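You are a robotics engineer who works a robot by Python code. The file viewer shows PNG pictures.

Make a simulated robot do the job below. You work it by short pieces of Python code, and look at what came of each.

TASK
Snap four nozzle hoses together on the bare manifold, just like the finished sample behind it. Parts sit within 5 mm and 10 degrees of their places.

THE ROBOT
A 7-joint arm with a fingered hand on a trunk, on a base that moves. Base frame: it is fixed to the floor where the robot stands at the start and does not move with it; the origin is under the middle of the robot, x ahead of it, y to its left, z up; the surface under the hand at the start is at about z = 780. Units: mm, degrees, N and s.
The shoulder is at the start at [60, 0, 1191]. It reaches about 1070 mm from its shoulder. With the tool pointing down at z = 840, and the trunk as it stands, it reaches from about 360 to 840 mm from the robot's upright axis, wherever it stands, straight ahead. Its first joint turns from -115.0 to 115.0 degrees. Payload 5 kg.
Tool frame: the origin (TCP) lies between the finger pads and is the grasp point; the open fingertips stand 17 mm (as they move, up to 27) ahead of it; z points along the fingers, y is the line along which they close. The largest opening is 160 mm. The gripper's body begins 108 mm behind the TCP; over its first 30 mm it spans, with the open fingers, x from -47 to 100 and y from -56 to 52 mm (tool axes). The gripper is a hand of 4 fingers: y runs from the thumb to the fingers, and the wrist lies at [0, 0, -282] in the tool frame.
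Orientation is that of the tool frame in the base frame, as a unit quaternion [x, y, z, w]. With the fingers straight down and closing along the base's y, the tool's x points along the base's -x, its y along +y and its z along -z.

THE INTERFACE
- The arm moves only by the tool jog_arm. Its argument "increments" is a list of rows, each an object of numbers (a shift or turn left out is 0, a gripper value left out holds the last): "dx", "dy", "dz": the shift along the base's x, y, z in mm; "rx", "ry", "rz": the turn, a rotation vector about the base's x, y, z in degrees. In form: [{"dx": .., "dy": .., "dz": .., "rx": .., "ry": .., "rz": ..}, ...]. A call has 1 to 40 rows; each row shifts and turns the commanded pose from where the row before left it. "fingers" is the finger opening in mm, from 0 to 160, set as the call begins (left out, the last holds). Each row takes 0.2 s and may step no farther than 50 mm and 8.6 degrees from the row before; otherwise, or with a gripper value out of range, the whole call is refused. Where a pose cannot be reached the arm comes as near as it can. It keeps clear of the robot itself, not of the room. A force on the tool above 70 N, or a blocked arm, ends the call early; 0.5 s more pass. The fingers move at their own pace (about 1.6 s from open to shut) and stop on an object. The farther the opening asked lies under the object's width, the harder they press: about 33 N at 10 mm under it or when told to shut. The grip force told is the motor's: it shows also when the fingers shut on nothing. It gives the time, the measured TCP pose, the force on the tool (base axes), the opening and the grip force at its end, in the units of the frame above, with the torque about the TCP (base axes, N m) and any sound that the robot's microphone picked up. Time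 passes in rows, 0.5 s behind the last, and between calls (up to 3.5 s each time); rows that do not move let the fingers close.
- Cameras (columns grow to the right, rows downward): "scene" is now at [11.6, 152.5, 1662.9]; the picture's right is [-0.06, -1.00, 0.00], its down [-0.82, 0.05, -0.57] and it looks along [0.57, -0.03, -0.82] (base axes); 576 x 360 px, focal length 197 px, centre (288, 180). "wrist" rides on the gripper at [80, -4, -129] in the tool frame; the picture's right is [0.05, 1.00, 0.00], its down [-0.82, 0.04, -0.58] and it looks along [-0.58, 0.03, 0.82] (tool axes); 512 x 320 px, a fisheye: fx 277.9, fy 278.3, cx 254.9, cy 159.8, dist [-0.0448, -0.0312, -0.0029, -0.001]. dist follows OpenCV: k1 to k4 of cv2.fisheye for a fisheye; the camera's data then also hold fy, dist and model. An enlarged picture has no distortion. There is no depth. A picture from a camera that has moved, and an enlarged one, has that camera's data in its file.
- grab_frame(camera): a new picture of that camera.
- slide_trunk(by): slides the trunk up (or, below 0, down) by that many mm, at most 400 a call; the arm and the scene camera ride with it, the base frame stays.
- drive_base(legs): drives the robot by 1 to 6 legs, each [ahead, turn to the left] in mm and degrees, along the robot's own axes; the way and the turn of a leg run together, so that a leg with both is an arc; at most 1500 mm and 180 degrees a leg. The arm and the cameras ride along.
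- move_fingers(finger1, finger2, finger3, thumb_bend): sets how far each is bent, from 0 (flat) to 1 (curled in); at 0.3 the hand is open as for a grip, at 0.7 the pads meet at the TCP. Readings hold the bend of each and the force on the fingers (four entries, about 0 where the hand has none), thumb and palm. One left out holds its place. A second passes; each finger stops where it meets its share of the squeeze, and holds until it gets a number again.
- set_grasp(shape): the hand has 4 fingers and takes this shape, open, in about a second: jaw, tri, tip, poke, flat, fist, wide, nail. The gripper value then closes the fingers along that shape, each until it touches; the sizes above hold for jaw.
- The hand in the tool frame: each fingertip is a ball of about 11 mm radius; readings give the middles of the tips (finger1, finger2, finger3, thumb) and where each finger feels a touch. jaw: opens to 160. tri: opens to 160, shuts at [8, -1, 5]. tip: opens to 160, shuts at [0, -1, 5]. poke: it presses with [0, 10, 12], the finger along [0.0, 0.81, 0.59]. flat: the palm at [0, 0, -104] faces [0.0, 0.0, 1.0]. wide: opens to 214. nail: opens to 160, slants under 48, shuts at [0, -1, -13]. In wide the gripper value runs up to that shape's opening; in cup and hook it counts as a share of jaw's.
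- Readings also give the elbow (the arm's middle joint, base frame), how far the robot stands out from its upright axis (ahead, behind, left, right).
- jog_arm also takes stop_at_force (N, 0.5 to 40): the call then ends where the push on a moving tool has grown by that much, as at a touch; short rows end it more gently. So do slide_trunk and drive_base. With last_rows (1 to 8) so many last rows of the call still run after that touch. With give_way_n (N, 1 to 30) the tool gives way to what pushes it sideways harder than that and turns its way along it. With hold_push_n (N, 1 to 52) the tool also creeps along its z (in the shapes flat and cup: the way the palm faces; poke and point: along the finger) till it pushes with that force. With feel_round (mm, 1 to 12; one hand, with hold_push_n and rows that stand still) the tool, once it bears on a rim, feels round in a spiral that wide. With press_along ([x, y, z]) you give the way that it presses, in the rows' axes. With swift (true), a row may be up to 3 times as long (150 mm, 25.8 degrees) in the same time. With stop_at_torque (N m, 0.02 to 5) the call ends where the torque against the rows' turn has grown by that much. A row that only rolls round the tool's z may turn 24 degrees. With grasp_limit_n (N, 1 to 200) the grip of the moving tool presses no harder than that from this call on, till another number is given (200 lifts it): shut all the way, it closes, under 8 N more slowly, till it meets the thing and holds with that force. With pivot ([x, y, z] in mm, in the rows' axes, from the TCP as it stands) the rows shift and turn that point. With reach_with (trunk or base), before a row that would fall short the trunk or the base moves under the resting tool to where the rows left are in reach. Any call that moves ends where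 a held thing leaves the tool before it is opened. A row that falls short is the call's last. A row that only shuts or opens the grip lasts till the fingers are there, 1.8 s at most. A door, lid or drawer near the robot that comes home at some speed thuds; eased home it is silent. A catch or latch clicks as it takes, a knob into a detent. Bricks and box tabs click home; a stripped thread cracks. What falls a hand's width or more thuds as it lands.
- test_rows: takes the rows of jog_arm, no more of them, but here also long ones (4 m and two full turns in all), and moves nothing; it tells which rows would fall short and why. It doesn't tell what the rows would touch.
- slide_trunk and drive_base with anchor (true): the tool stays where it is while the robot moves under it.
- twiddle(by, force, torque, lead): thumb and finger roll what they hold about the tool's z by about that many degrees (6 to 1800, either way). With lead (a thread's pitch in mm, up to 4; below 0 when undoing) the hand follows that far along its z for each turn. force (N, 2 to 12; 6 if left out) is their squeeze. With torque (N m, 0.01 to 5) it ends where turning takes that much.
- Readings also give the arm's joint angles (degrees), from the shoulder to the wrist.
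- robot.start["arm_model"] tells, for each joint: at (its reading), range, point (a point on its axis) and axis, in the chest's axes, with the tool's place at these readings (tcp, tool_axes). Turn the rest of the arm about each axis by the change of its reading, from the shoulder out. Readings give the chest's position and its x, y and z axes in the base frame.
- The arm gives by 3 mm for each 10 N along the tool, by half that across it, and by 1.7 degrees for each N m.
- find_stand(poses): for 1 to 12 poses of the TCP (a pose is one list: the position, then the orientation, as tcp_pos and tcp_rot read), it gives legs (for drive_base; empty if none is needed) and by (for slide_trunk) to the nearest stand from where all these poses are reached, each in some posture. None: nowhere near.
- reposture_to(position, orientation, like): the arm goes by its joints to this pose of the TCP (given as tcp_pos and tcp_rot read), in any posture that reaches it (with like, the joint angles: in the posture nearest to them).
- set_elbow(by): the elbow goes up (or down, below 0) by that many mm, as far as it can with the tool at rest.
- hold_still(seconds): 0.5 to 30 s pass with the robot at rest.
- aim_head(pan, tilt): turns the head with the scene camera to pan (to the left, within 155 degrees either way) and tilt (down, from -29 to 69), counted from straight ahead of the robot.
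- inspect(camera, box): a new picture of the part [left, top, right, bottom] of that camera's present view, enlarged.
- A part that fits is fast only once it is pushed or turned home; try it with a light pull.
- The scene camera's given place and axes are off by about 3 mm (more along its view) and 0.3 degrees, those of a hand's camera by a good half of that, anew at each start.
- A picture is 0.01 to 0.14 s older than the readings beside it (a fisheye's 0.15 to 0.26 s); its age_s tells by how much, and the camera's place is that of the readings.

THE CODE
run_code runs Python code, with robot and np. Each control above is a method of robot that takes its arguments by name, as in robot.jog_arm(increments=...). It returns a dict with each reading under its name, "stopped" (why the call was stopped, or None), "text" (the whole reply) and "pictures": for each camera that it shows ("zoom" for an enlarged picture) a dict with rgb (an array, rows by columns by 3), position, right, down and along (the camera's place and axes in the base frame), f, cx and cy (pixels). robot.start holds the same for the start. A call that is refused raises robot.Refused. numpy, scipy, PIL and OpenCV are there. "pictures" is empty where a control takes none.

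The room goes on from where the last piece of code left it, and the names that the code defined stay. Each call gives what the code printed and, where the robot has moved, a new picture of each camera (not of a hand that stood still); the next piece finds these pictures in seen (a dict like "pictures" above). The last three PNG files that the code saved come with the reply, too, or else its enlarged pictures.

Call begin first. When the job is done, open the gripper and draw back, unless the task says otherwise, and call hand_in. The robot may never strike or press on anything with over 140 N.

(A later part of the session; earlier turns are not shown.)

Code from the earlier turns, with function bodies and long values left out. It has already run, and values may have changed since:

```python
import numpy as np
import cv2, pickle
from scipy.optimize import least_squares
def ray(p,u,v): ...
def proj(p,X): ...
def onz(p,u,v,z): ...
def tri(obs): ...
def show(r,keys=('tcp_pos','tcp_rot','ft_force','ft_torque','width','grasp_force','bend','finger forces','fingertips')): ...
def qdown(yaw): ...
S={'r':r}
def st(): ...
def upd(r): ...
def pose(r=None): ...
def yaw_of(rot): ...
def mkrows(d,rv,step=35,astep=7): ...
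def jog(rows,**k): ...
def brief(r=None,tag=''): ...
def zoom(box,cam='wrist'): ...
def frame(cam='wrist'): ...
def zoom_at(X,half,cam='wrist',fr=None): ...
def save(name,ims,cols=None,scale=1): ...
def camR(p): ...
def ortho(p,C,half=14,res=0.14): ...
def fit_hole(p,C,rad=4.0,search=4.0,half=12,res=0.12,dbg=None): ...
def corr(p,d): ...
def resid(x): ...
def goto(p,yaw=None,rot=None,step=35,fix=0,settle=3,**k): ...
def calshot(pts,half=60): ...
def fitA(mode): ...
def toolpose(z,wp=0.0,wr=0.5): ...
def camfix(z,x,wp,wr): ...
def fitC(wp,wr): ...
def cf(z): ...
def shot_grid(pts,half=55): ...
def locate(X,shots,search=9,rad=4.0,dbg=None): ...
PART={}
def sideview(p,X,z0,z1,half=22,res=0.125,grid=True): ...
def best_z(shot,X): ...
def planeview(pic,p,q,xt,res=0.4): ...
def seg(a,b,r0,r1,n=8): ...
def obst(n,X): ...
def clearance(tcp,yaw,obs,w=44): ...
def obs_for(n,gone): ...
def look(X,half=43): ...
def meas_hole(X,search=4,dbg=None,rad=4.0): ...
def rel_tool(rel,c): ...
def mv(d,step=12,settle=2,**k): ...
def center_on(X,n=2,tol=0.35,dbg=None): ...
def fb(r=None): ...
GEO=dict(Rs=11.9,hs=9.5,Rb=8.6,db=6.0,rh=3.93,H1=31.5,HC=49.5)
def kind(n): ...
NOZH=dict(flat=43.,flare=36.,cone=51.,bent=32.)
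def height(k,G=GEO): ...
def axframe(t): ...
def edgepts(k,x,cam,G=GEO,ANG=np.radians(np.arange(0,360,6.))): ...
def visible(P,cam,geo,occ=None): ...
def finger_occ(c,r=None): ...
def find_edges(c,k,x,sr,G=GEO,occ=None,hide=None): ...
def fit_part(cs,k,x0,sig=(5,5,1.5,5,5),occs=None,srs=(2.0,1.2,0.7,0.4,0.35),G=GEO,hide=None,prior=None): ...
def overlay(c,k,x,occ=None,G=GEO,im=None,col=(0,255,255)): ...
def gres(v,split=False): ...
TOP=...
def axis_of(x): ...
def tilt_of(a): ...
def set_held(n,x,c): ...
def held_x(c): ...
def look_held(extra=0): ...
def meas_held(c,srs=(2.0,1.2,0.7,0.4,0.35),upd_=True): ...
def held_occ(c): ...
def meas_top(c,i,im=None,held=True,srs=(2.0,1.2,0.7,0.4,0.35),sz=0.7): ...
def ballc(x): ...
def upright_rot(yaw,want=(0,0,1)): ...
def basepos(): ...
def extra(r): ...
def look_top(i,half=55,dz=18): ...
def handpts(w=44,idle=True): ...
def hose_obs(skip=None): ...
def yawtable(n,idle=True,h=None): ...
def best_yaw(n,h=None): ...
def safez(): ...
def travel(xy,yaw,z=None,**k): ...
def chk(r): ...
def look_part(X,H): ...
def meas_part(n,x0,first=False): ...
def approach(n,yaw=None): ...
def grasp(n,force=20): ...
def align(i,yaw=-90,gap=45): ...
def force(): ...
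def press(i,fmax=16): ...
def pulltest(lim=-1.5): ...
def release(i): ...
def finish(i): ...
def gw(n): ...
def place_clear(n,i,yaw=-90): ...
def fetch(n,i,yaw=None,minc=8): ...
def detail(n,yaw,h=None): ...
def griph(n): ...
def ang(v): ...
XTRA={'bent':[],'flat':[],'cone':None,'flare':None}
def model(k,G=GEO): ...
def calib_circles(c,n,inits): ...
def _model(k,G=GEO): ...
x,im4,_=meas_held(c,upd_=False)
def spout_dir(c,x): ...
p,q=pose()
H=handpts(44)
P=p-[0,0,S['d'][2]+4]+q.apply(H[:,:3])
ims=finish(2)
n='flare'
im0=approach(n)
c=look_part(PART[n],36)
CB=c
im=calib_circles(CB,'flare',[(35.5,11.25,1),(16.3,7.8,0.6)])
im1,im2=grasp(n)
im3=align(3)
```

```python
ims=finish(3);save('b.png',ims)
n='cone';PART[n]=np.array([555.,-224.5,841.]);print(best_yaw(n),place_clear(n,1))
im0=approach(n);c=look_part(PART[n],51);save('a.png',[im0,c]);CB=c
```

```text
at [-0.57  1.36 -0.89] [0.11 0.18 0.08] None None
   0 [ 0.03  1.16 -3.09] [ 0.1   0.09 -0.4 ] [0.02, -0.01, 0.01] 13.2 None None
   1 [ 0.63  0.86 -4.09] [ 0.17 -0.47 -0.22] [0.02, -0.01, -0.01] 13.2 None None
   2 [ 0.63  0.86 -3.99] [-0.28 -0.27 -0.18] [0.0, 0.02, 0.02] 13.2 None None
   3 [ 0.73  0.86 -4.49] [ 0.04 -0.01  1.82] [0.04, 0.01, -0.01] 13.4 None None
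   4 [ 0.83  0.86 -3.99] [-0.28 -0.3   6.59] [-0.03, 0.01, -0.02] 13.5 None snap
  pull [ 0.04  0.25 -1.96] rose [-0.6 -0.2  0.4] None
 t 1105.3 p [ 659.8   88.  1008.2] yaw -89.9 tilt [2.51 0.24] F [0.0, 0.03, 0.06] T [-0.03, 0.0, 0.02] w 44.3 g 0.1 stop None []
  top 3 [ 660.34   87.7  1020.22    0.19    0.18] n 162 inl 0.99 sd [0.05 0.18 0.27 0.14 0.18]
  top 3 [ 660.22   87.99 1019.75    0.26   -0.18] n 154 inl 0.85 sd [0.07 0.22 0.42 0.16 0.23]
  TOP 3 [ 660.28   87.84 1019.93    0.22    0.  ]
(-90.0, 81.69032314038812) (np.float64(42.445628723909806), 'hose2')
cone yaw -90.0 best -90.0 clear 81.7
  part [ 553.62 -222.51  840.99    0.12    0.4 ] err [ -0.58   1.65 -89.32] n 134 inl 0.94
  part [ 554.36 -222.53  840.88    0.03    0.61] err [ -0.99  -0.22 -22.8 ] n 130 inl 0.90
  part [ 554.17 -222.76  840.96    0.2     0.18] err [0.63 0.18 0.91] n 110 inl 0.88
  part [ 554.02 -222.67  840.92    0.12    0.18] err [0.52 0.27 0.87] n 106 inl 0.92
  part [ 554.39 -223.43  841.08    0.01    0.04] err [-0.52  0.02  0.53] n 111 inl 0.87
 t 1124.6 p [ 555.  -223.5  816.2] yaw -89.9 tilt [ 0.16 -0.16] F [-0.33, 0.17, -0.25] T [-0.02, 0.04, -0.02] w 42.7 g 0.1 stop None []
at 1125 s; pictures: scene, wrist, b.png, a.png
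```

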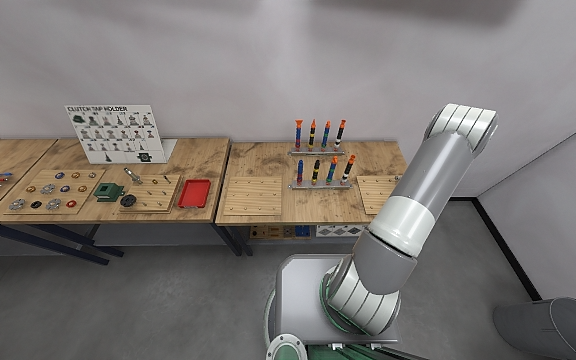

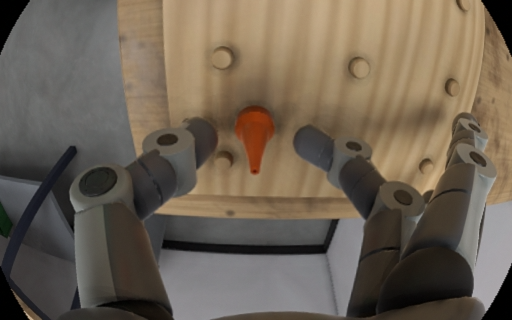

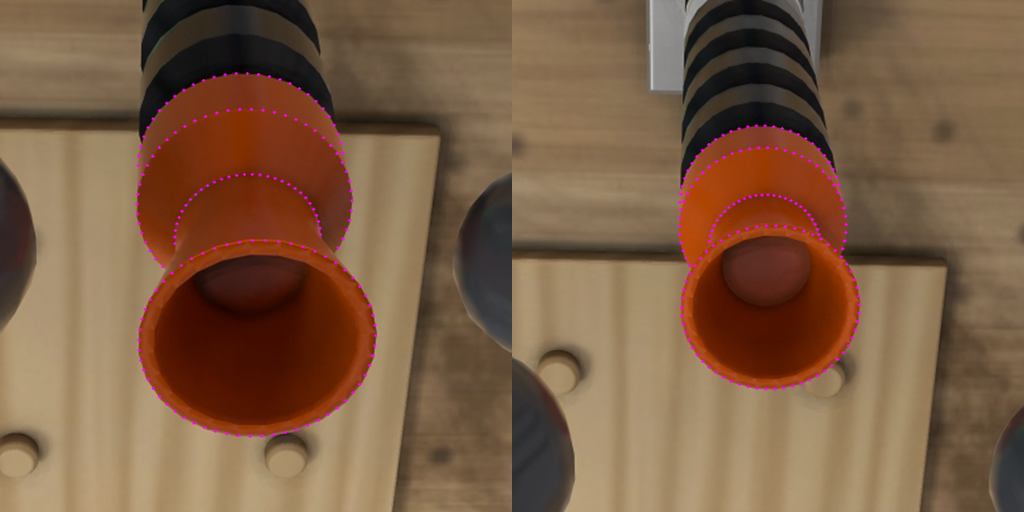

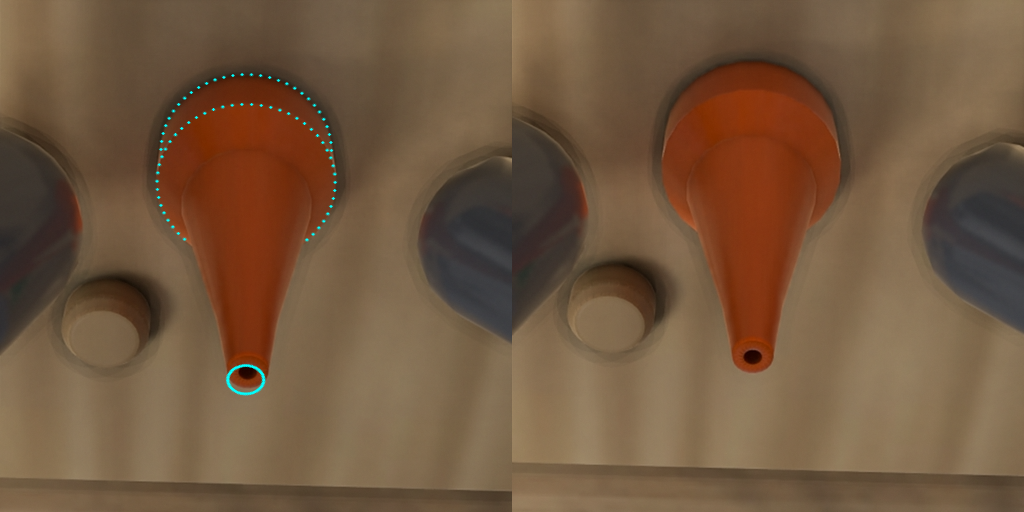

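```python
def calib_circles(c,n,inits):
    k=kind(n);XTRA[k]=[(5,1,0)];occ=finger_occ(c)
    x0=held_x(c)*[1,1,1,0,0];x0[2]=PART[n][2]
    x,inf=fit_part(c,k,x0,occs=occ,sig=(3,3,0.3,0.1,0.1));out=[]
    for h,r_,w in inits:
        for sr in(0.8,0.5,0.3):
            XTRA[k]=[(h,r_,w)];idx,E,nr,ww,I=find_edges(c,k,x,sr,GEO,occ);m=I==2
            def res(y):
                XTRA[k]=[(y[0],y[1],w)];P=edgepts(k,x,c['position'])[0][idx[m]];return ((proj(c,P)-E[m])*nr[m]).sum(1)
            f=least_squares(res,[h,r_],loss='soft_l1',f_scale=0.7);h,r_=f.x
        print('  circle',round(h,2),round(r_,2),m.sum(),np.median(abs(f.fun)));out.append((h,r_,w))
    XTRA[k]=out;set_held(n,x,c);return overlay(c,k,x,occ)
NOZH['cone']=49.;PART['cone'][2]=839.
im=calib_circles(CB,'cone',[(49.5,1.0,1),(16.3,7.8,0.6)])
im1,im2=grasp(n);save('a.png',[im,im1,im2])
```

```text
circle 49.63 0.9 60 1.215138930026521
  circle 15.09 8.44 41 0.6977529471408561
 t 1129.2 p [ 555.  -223.4  816.2] yaw -89.9 tilt [ 0.16 -0.16] F [0.02, 0.09, -0.08] T [0.0, 0.0, -0.01] w 13.2 g 5.9 stop None []
    [[30.3, 94.5, 4.4], [-0.4, 12.9, 6.2], [-30.1, 94.2, 4.5], [-0.5, -19.7, 4.0]] [None, [-0.1, 4.6, 6.9], None, [-1.1, -8.3, 4.5]]
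  held top [ -0.11   0.01 -23.16] base [-0.02 -2.48 25.78] world tilt [2.84 0.04] n 125 inl 0.75
 t 1133.8 p [ 553.5 -221.7  934.4] yaw -89.9 tilt [ 0.16 -0.16] F [0.33, -0.06, -0.26] T [-0.01, 0.0, 0.01] w 10.6 g 20.2 stop None []
    [[30.8, 95.1, 3.8], [-0.4, 12.9, 6.2], [-29.7, 95.0, 5.2], [0.5, -18.0, 2.8]] [None, [-0.3, 4.9, 7.3], None, [-0.1, -9.0, 4.5]]
  held top [  0.14  -0.09 -23.58] base [ 0.2  -2.38 25.36] world tilt [2.55 0.06] n 130 inl 1.00
at 1134 s; pictures: scene, wrist, a.png
```

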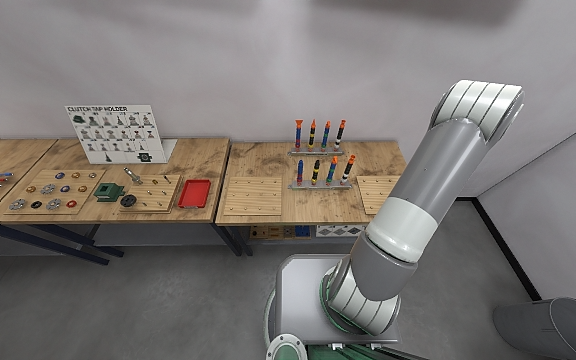

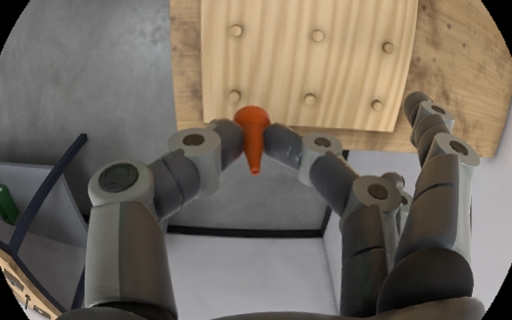

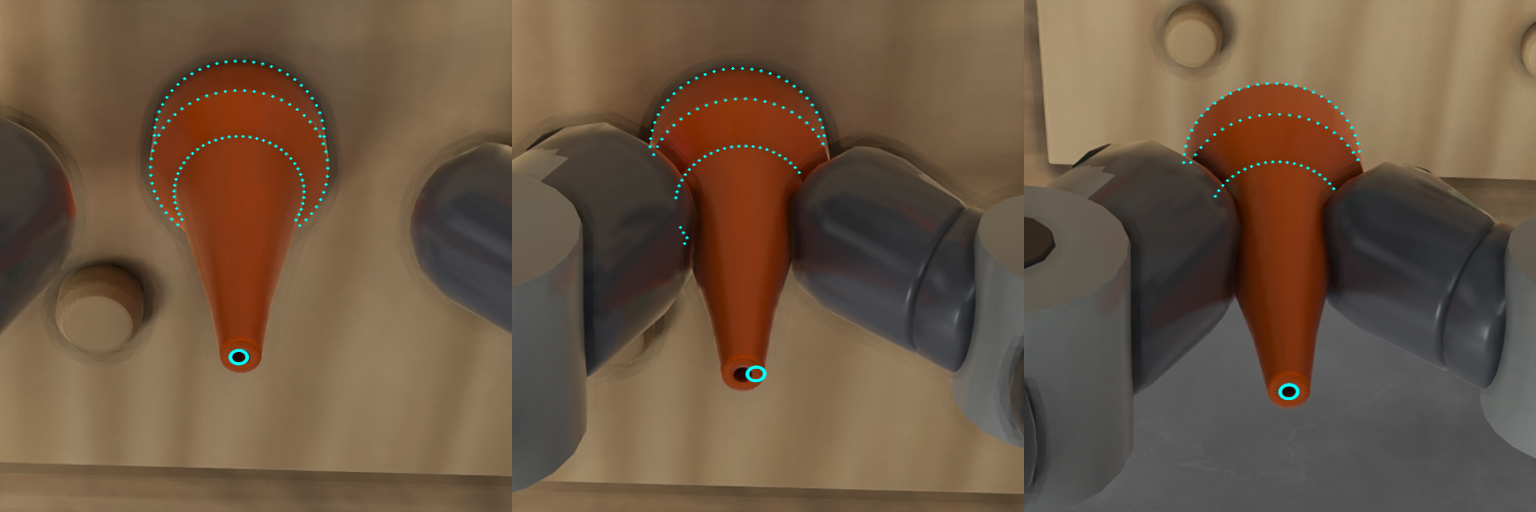

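```python
im3=align(1);save('a.png',[im3],scale=1.5)
```

```text
held top [ -0.     0.05 -23.4 ] base [ 0.14 -2.47 25.54] world tilt [ 0.4  -0.08] n 131 inl 1.00
  top 1 [657.86 238.65 995.16   0.18   0.21] n 239 inl 0.80 sd [0.04 0.2  0.49 0.1  0.12]
  base-ball [ 0.32 -0.42 52.1 ] tilt [ 0.4  -0.08]
  held top [ -0.     0.05 -23.4 ] base [ 0.14 -2.47 25.54] world tilt [ 0.42 -0.15] n 131 inl 1.00
  top 1 [657.85 238.62 995.12   0.16   0.19] n 239 inl 0.81 sd [0.04 0.2  0.49 0.1  0.12]
  base-ball [ 0.32 -0.38 52.14] tilt [ 0.4  -0.08]
  held top [ -0.     0.05 -23.4 ] base [ 0.14 -2.47 25.54] world tilt [ 0.41 -0.16] n 131 inl 1.00
  top 1 [657.85 238.66 995.2    0.16   0.2 ] n 238 inl 0.81 sd [0.04 0.2  0.49 0.1  0.12]
  base-ball [ 0.32 -0.42 52.06] tilt [ 0.41 -0.08]
  held top [ -0.     0.05 -23.4 ] base [ 0.14 -2.47 25.54] world tilt [ 0.4 -0.1] n 131 inl 0.99
  top 1 [657.71 238.26 995.21   0.13   0.18] n 240 inl 0.79 sd [0.04 0.2  0.49 0.1  0.12]
  base-ball [ 0.41  0.83 52.32] tilt [ 0.38 -0.05]
  elbow [302.8, 247.4, 1538.1] [-13.2, 20.8, -13.1, 104.4, -11.1, 61.9, -18.2]
at 1145 s; pictures: scene, wrist, a.png
```

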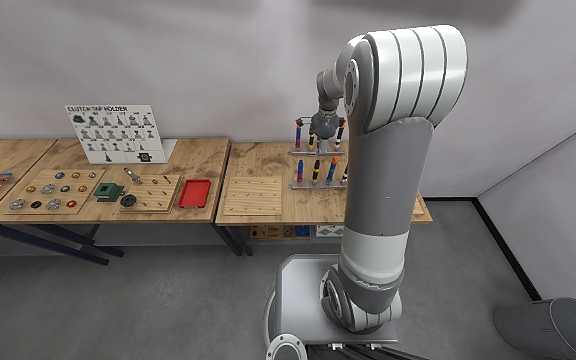

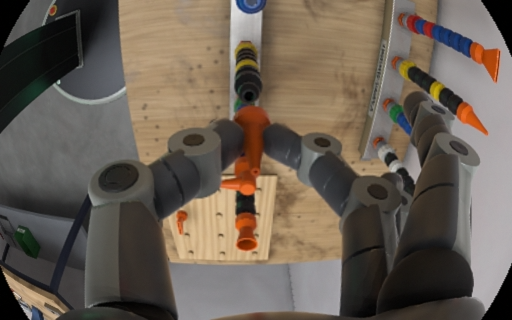

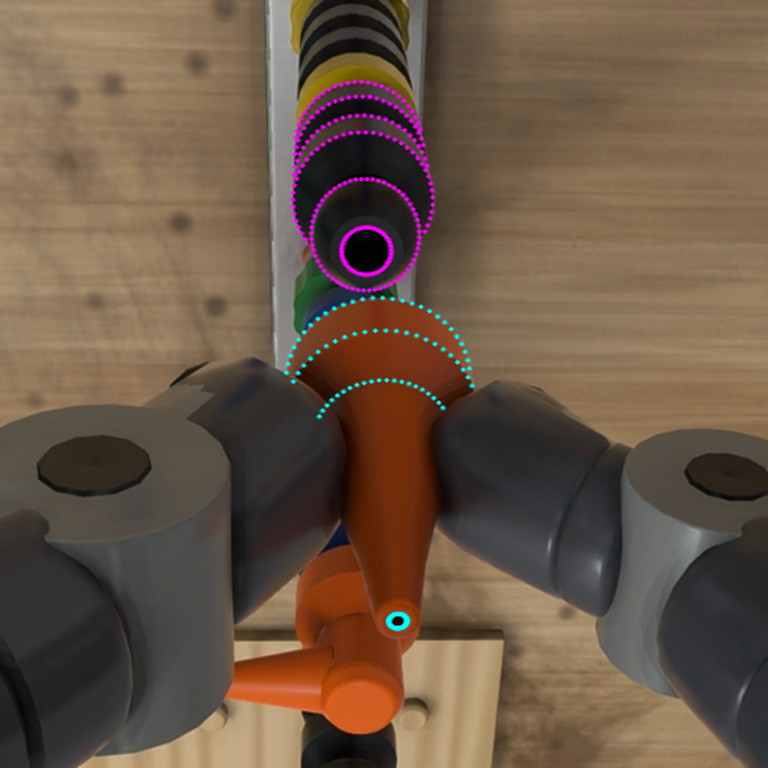

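```python
chk(mv([-0.35,-0.6,-6]));S['d']=S['d']+[-0.35,-0.6,-6]
ims=finish(1);save('b.png',ims)
n='flat';print(place_clear(n,0))
im0=approach(n,yaw=-89);c=look_part(PART[n],43);save('a.png',[im0,c]);CB=c
```

```text
at [ 1.56 -0.07 -2.78] [ 0.17  0.02 -0.29] None None
   0 [ 1.36 -0.17 -3.28] [-0.41  0.41  0.2 ] [-0.01, 0.0, 0.0] 10.5 None None
   1 [ 0.66  0.43 -4.98] [-0.38  0.19  0.07] [0.02, 0.0, -0.02] 10.5 None None
   2 [ 0.76  0.43 -5.38] [0.05 0.01 1.91] [0.0, 0.0, 0.01] 10.5 None None
   3 [ 0.66  0.53 -5.48] [-0.17  0.06  2.67] [-0.03, -0.02, 0.04] 10.5 None None
   4 [ 0.86  0.53 -4.88] [-0.28  0.13  6.36] [-0.04, -0.01, -0.01] 10.6 None snap
  pull [ 0.29 -0.37 -1.7 ] rose [ 0.4 -0.1  0.3] None
 t 1162.0 p [ 658.4  238.8 1010.8] yaw -90.3 tilt [ 2.59 -0.01] F [0.03, 0.05, -0.05] T [-0.03, 0.0, 0.03] w 44.0 g 0.0 stop None []
  top 1 [ 657.79  238.71 1033.41    0.18    0.07] n 177 inl 1.00 sd [0.06 0.37 0.48 0.1  0.23]
  top 1 [ 657.97  237.58 1033.37    0.2     0.11] n 178 inl 0.99 sd [0.05 0.26 0.56 0.09 0.15]
  TOP 1 [ 657.88  238.14 1033.29    0.19    0.09]
(np.float64(42.50555966080327), 'hose1')
flat yaw -89 best -90.0 clear 117.6
  part [ 532.57 -112.11  832.1     0.03   -0.03] err [ -0.04   0.43 -84.37] n 78 inl 0.99
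  part [ 532.37 -111.51  832.06    0.02    0.05] err [ -0.08   0.29 -21.12] n 80 inl 1.00
  part [ 533.66 -111.45  832.14    0.01    0.06] err [ 0.67 -1.04 -0.35] n 80 inl 0.99
  part [ 532.24 -111.47  832.15    0.03    0.05] err [ 0.52  0.42 -0.92] n 80 inl 0.96
  part [ 532.24 -111.47  832.15    0.02    0.05] err [ 0.52  0.41 -0.91] n 80 inl 0.97
 t 1181.5 p [ 531.5 -111.9  822.6] yaw -89.0 tilt [ 0.24 -0.08] F [-0.2, 0.02, -0.14] T [-0.02, 0.02, 0.0] w 42.6 g 0.1 stop None []
at 1182 s; pictures: scene, wrist, b.png, a.png
```

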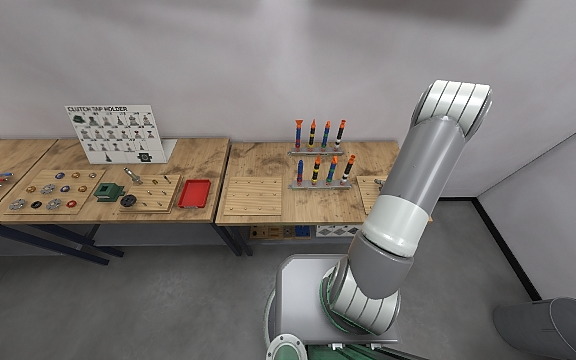

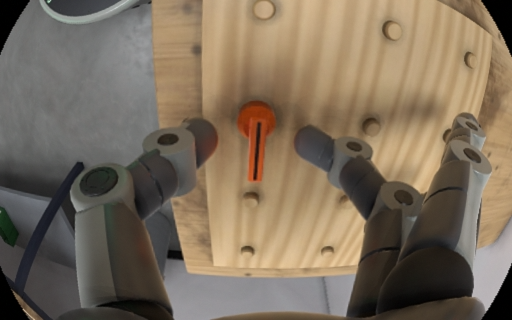

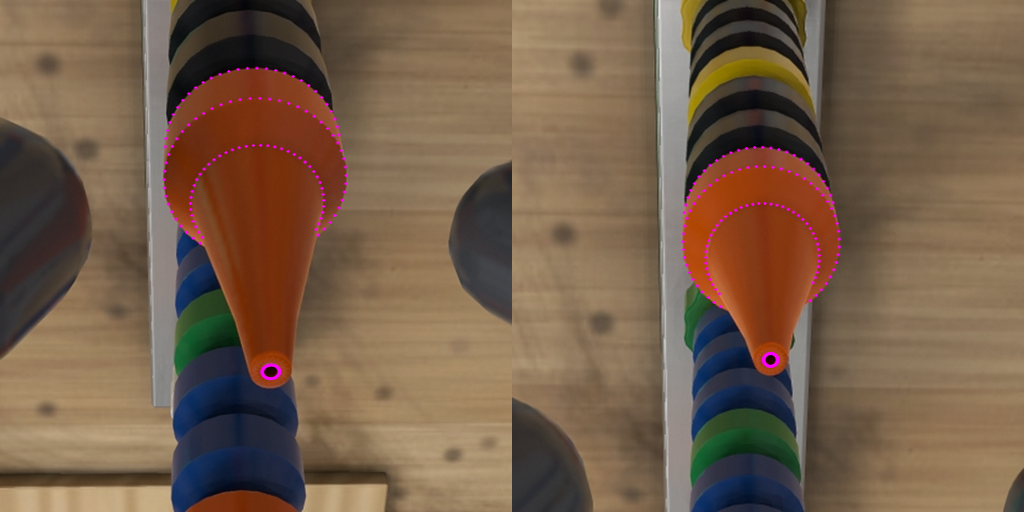

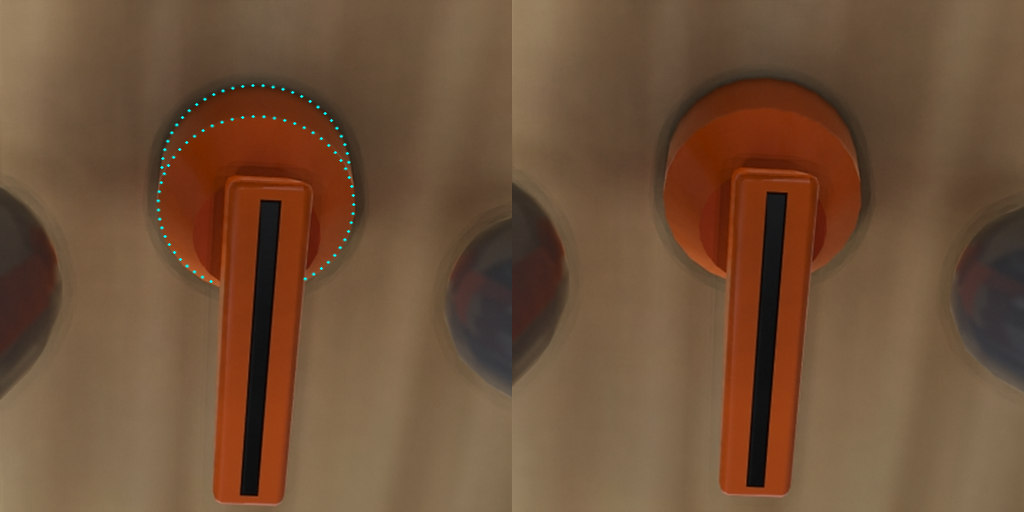

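```python
from scipy import ndimage as ndi
def slot_ends(c,x):
    rgb=c['rgb'].astype(float);m=(rgb[...,0]<0.42*np.percentile(rgb[...,0],50)+12)&(rgb[...,0]<60)
    lab,nl=ndi.label(ndi.binary_opening(m,iterations=1));u0=proj(c,x[:3]);best=None
    for l in range(1,nl+1):
        v,u=np.where(lab==l)
        if len(u)<300: continue
        P=np.c_[u,v].astype(float);mu=P.mean(0);w,V=np.linalg.eigh(np.cov((P-mu).T))
        if w[1]/w[0]<40: continue
        d=np.linalg.norm(mu-u0)
        if best is None or d<best[0]: best=(d,P,mu,V[:,1]*np.sign(V[1,1]))
    d,P,mu,e=best;t=(P-mu)@e;lo,hi=np.percentile(t,[0.15,99.85])
    A=P[t<lo+25];B=P[t>hi-25]
    return A.mean(0)+e*(lo-(A.mean(0)-mu)@e),B.mean(0)+e*(hi-(B.mean(0)-mu)@e)
SLOT={'L':35.6,'h':43.}
_fit=fit_part
def fit_part(cs,k,x0,sig=(5,5,1.5,5,5),occs=None,srs=(2.0,1.2,0.7,0.4,0.35),**kw):
    x,inf=_fit(cs,k,x0,sig=sig,occs=occs,srs=srs,**kw)
    if k!='flat' or not SLOT.get('on'): return x,inf
    c=cs;idx,E,nr,w,I=inf['Es'][0];a,b=slot_ends(c,x);H=height(k)
    d=onz(c,*b,x[2])-onz(c,*a,x[2]);y0=np.r_[x,ang(d)]
    def res(y):
        P=edgepts(k,y[:5],c['position'])[0][idx];e=((proj(c,P)-E)*nr).sum(1)*w/0.12;e=np.sign(e)*np.sqrt(np.log1p(e**2))
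        e1,e2,ax=axframe(y[3:5]);u=np.cos(np.radians(y[5]))*e1+np.sin(np.radians(y[5]))*e2;T=y[:3]+ax*(SLOT['h']-H)
        return np.r_[e*0.5,(proj(c,T-u*SLOT['L']/2)-a)/0.7,(proj(c,T+u*SLOT['L']/2)-b)/0.7,(y[:5]-np.array(x0))/np.array(sig)]
    f=least_squares(res,y0);SLOT['yaw']=f.x[5]%180;print('   slot direction %.1f'%SLOT['yaw'],f.fun[-9:-5]);return f.x[:5],inf
c=CB;x,inf=fit_part(c,'flat',held_x(c)*[1,1,1,0,0],occs=finger_occ(c),sig=(3,3,0.3,0.1,0.1));a,b=slot_ends(c,x)
for h in(41,42,43,44):
    z=x[2]-43+h;A,B=onz(c,*a,z),onz(c,*b,z);print(h,(A+B)/2-x[:3],np.linalg.norm(B-A))
hs=np.arange(39,47,0.05);er=[np.linalg.norm(((onz(c,*a,x[2]-43+h)+onz(c,*b,x[2]-43+h))/2-x[:3])[:2]) for h in hs];h=hs[np.argmin(er)]
SLOT.update(h=h,L=np.linalg.norm(onz(c,*a,x[2]-43+h)-onz(c,*b,x[2]-43+h)),on=True);print(SLOT,min(er));set_held(n,x,c)
r=jog([{}]*14,fingers=0,grasp_limit_n=6);brief();print('   ',r['fingertips'],r.get('touch'))
c=look_held();x,im1,_=meas_held(c,srs=(3,2,1.2,.7,.4,.35));save('a.png',[im1])
```

```text
41 [ 0.19 -0.61 -2.  ] 36.376371574231946
42 [ 0.13  0.06 -1.  ] 36.0750395242637
43 [0.07 0.73 0.  ] 35.773707474295506
44 [0.01 1.4  1.  ] 35.47237542432725
{'L': np.float64(36.09010612676217), 'h': np.float64(41.94999999999983), 'on': True} 0.13531280252795155
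 t 1186.7 p [ 532.1 -111.5  822.3] yaw -89.0 tilt [ 0.24 -0.08] F [0.15, 0.01, 0.14] T [0.01, 0.01, 0.01] w 4.2 g 6.0 stop None []
    [[29.2, 94.2, 4.8], [0.8, 14.0, 6.4], [-29.7, 98.8, 2.6], [-0.1, -11.5, 4.3]] [None, [-0.6, 5.6, 6.2], None, [-0.3, -2.1, 5.5]]
   slot direction 91.2 [-0.01 -0.07 -0.01  0.08]
  held top [ 0.35  3.14 -9.7 ] base [ 0.26  1.13 33.25] world tilt [2.46 0.19] n 53 inl 1.00
at 1187 s; pictures: scene, wrist, a.png
```

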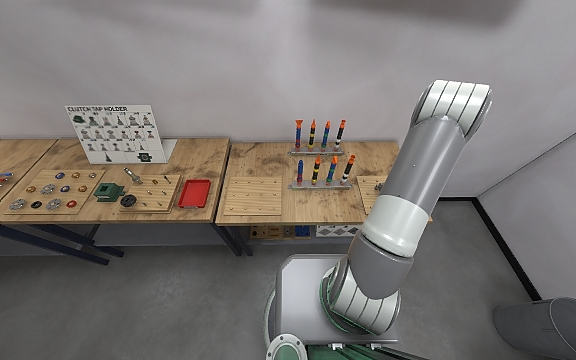

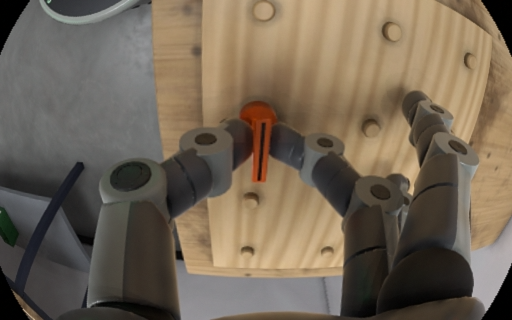

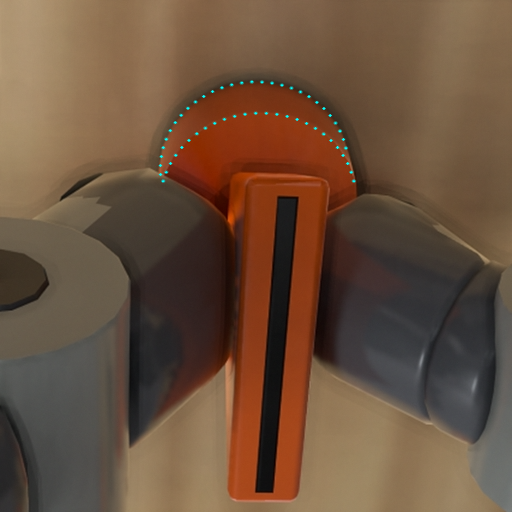

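```python
chk(mv([0,0,10],step=2.5,settle=0,stop_at_force=10));chk(mv([0,0,110],step=20))
r=jog([{}]*6,fingers=0,grasp_limit_n=20);brief();print('   ',r['fingertips'],r.get('touch'))
c=look_held();x,im2,_=meas_held(c)
im3=align(0,yaw=-89);save('a.png',[im2,im3])
```

```text
t 1191.3 p [ 530.9 -113.6  941.9] yaw -89.0 tilt [ 0.24 -0.08] F [0.03, 0.11, -0.18] T [0.02, 0.0, -0.02] w 3.8 g 19.6 stop None []
    [[30.2, 94.8, 4.9], [0.8, 14.0, 6.4], [-29.4, 94.6, 4.6], [0.3, -11.3, 2.8]] [None, [0.8, 5.4, 5.3], None, [0.3, -2.2, 4.2]]
   slot direction 91.3 [ 0.01  0.    0.01 -0.1 ]
  held top [  0.42   3.75 -10.33] base [ 0.27  0.49 32.54] world tilt [4.12 0.36] n 54 inl 1.00
   slot direction 91.3 [ 0.02 -0.04  0.02  0.09]
  held top [  0.39   3.83 -10.47] base [ 0.26  0.31 32.39] world tilt [ 0.47 -0.  ] n 55 inl 0.98
  top 0 [656.6  313.   994.97   0.26   0.18] n 347 inl 0.88 sd [0.05 0.17 0.46 0.05 0.07]
  base-ball [ 0.23 -0.06 51.35] tilt [ 0.47 -0.  ]
  elbow [288.6, 269.5, 1540.4] [-21.2, 19.8, -12.9, 105.1, -11.1, 60.1, -10.5]
at 1198 s; pictures: scene, wrist, a.png
```

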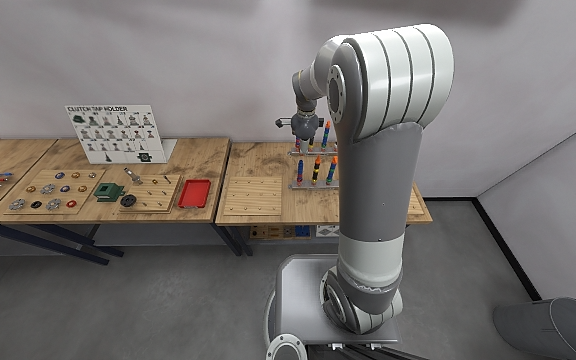

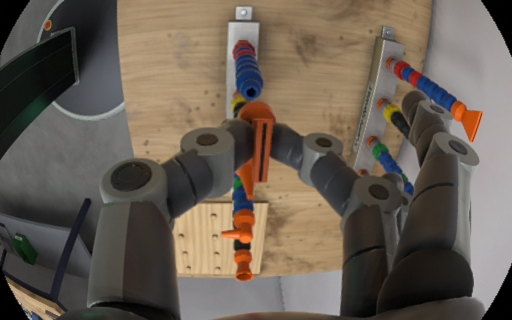

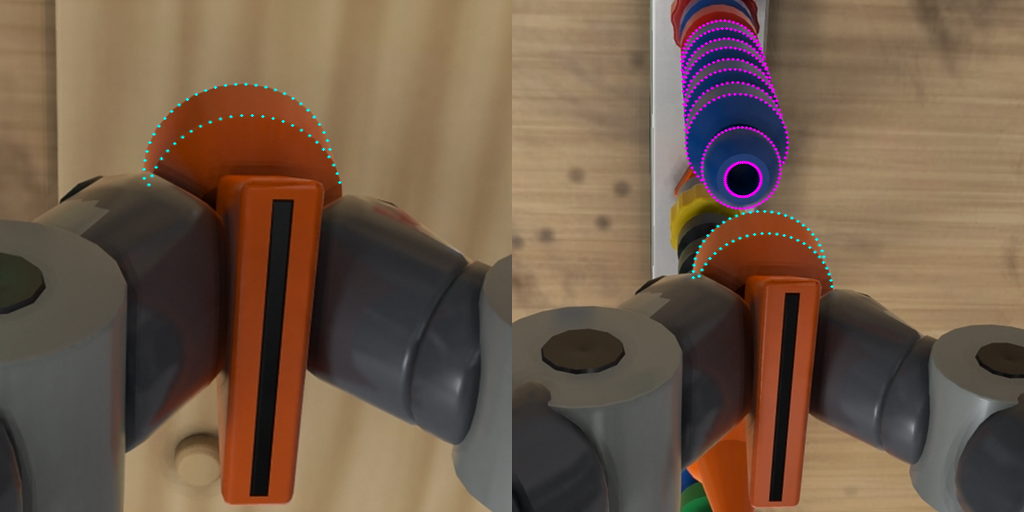

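```python
ims=finish(0);save('b.png',ims)
```

```text
at [ 1.23  0.54 -2.45] [-0.02  0.17 -0.16] None None
   0 [-0.57  0.64 -4.55] [-0.22 -0.1   0.  ] [0.01, 0.02, -0.02] 3.7 None None
   1 [-0.57  0.64 -4.45] [ 0.04 -0.03 -0.15] [0.03, 0.0, -0.02] 3.7 None None
   2 [ 0.13  0.44 -7.25] [-0.61 -0.33  0.35] [0.01, -0.01, -0.02] 3.7 None None
   3 [ 0.13  0.44 -7.55] [ 0.19 -0.12  2.18] [-0.06, 0.0, 0.02] 3.5 None None
   4 [ 0.23  0.04 -7.05] [0.07 0.37 6.12] [0.02, -0.01, 0.05] 3.7 None snap
  pull [ 0.02 -0.22 -1.89] rose [0.7 0.7 1.7] None
 t 1215.0 p [ 655.2  313.4 1015. ] yaw -89.0 tilt [4.37 0.2 ] F [-0.16, -0.01, 0.1] T [0.01, 0.0, 0.01] w 43.8 g 0.0 stop None []
   slot direction 91.3 [ 0.01 -0.32  0.02  0.99]
  top 0 [ 657.34  313.29 1025.96    0.2     0.09] n 79 inl 1.00 sd [0.51 0.52 0.49 0.77 0.75]
   slot direction 91.3 [ 0.02 -0.98 -0.02  2.08]
  top 0 [ 656.45  312.49 1025.32    0.16    0.11] n 79 inl 0.99 sd [0.53 0.51 0.55 0.81 0.73]
  TOP 0 [ 656.89  312.89 1026.05    0.18    0.1 ]
at 1219 s; pictures: scene, wrist, b.png
```

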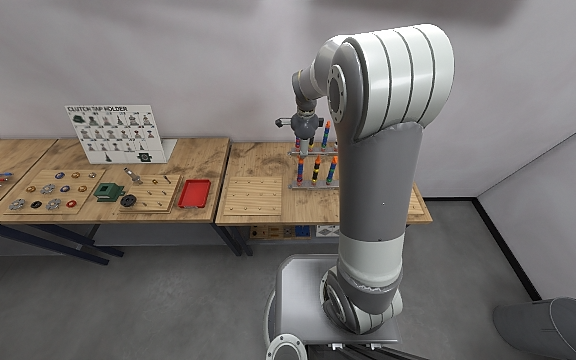

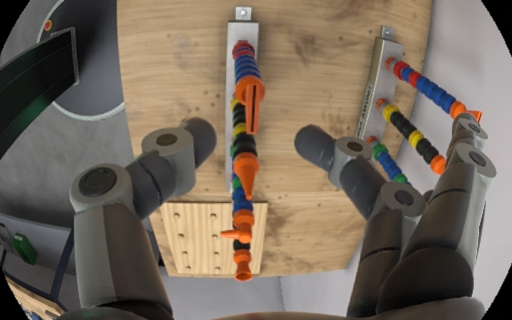

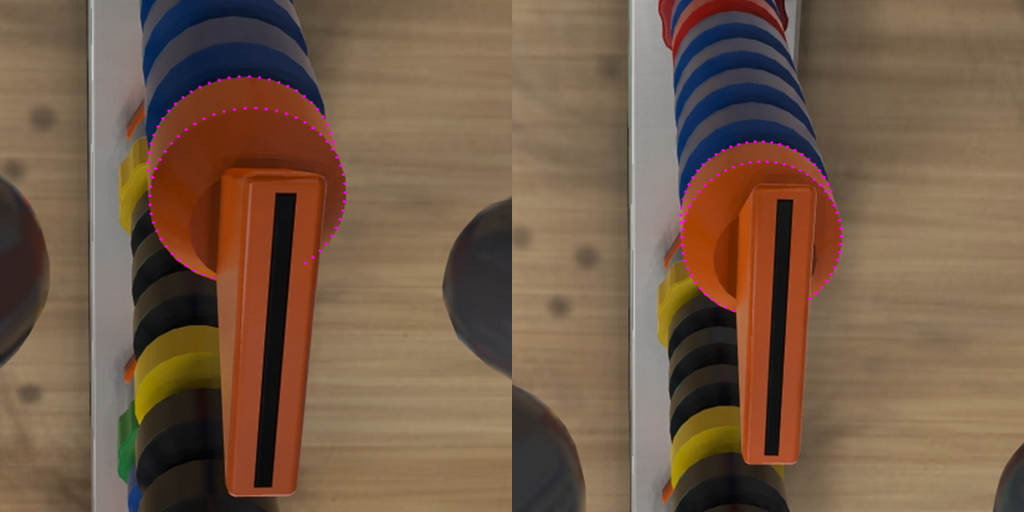

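```python
chk(mv([0,0,1125-pose()[0][2]],step=15))
r=chk(goto((515,197,1125),yaw=0,fingers=160));r=chk(goto((500,197,1090),yaw=0));brief()
upd(robot.hold_still(seconds=1));fr=frame()
mine=cf(zoom_at([658,200,950],125,fr=fr))
def front(c,O,res=0.4):
    u=np.array([np.cos(np.radians(91)),np.sin(np.radians(91)),0]);a=np.arange(150,-150,-res);zz=np.arange(1050,790,-res)
    G=np.array([O[0],O[1],0])+a[None,:,None]*u+zz[:,None,None]*np.array([0,0,1.])
    uv=proj(c,G.reshape(-1,3)).reshape(len(zz),len(a),2).astype(np.float32);return cv2.remap(c['rgb'],uv[...,0],uv[...,1],cv2.INTER_CUBIC)
f1=front(mine,(658.6,200.6))
chk(goto((500,197,1125),yaw=0));chk(goto((740,200,1125),yaw=0));chk(goto((740,200,1090),yaw=0,stop_at_force=5))
upd(robot.hold_still(seconds=1));fr=frame();samp=cf(zoom_at([898.5,203.6,950],125,fr=fr));f2=front(samp,(898.5,203.8))
chk(goto((740,200,1130),yaw=0));chk(goto((500,60,1130),yaw=0));chk(goto((470,-60,1130),yaw=0));brief()
save('a.png',[f1,f2]);save('b.png',[((f1.astype(int)+f2)//2).astype(np.uint8)])
sc=zoom([268,112,372,197],'scene');save('c.png',[sc],scale=1.6)
```

```text
t 1224.6 p [ 500.6  198.4 1090.4] yaw -0.0 tilt [-0.11  0.23] F [0.12, -0.04, -0.17] T [0.01, 0.02, -0.01] w 159.6 g 0.1 stop None []
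 t 1237.2 p [ 469.   -58.7 1129.5] yaw -0.0 tilt [ 0.   -0.11] F [0.14, -0.3, -0.26] T [0.01, 0.03, 0.03] w 159.6 g 0.1 stop None []
at 1237 s; pictures: scene, wrist, a.png, b.png, c.png
```

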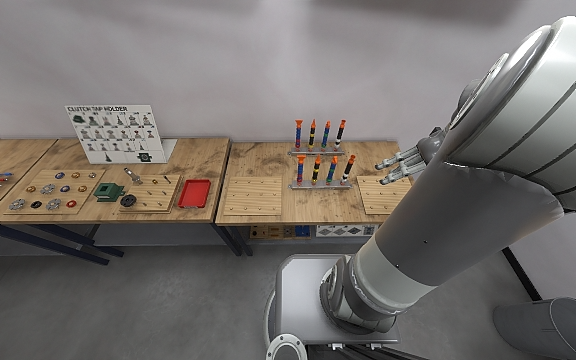

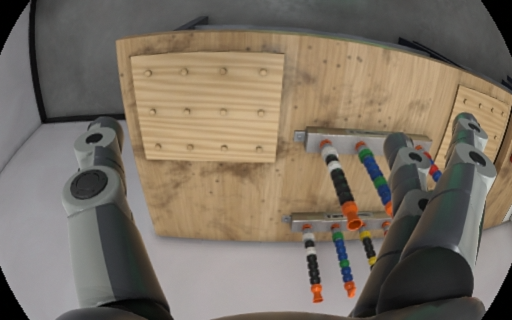

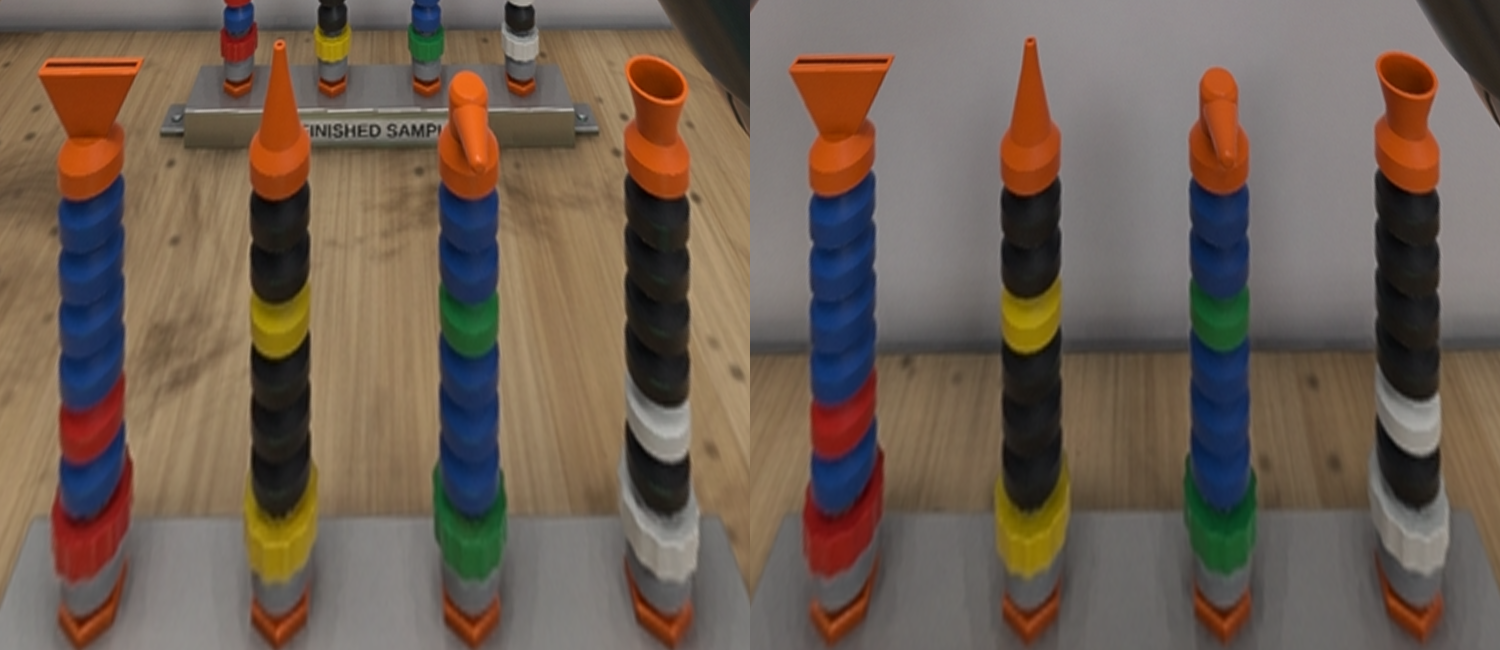

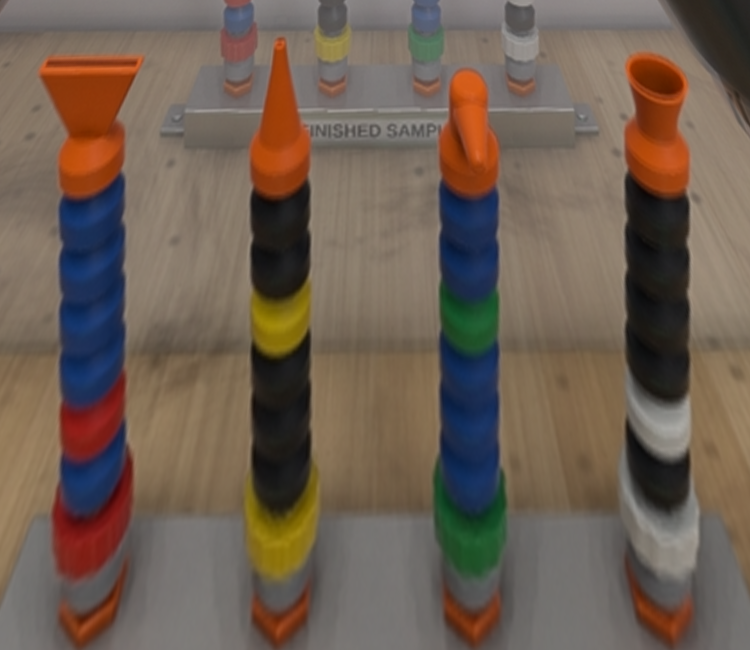

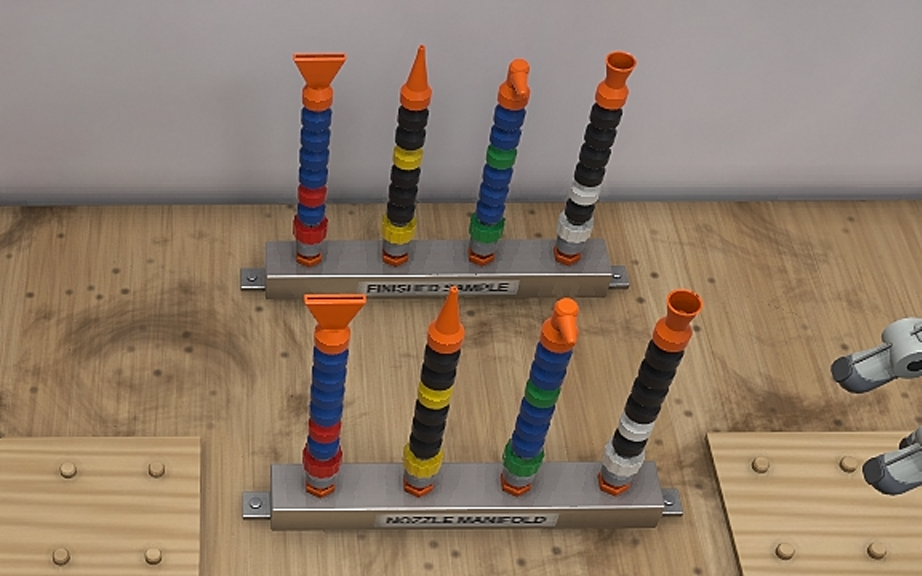

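Request:
hand_in()

```text
Handed in.
```

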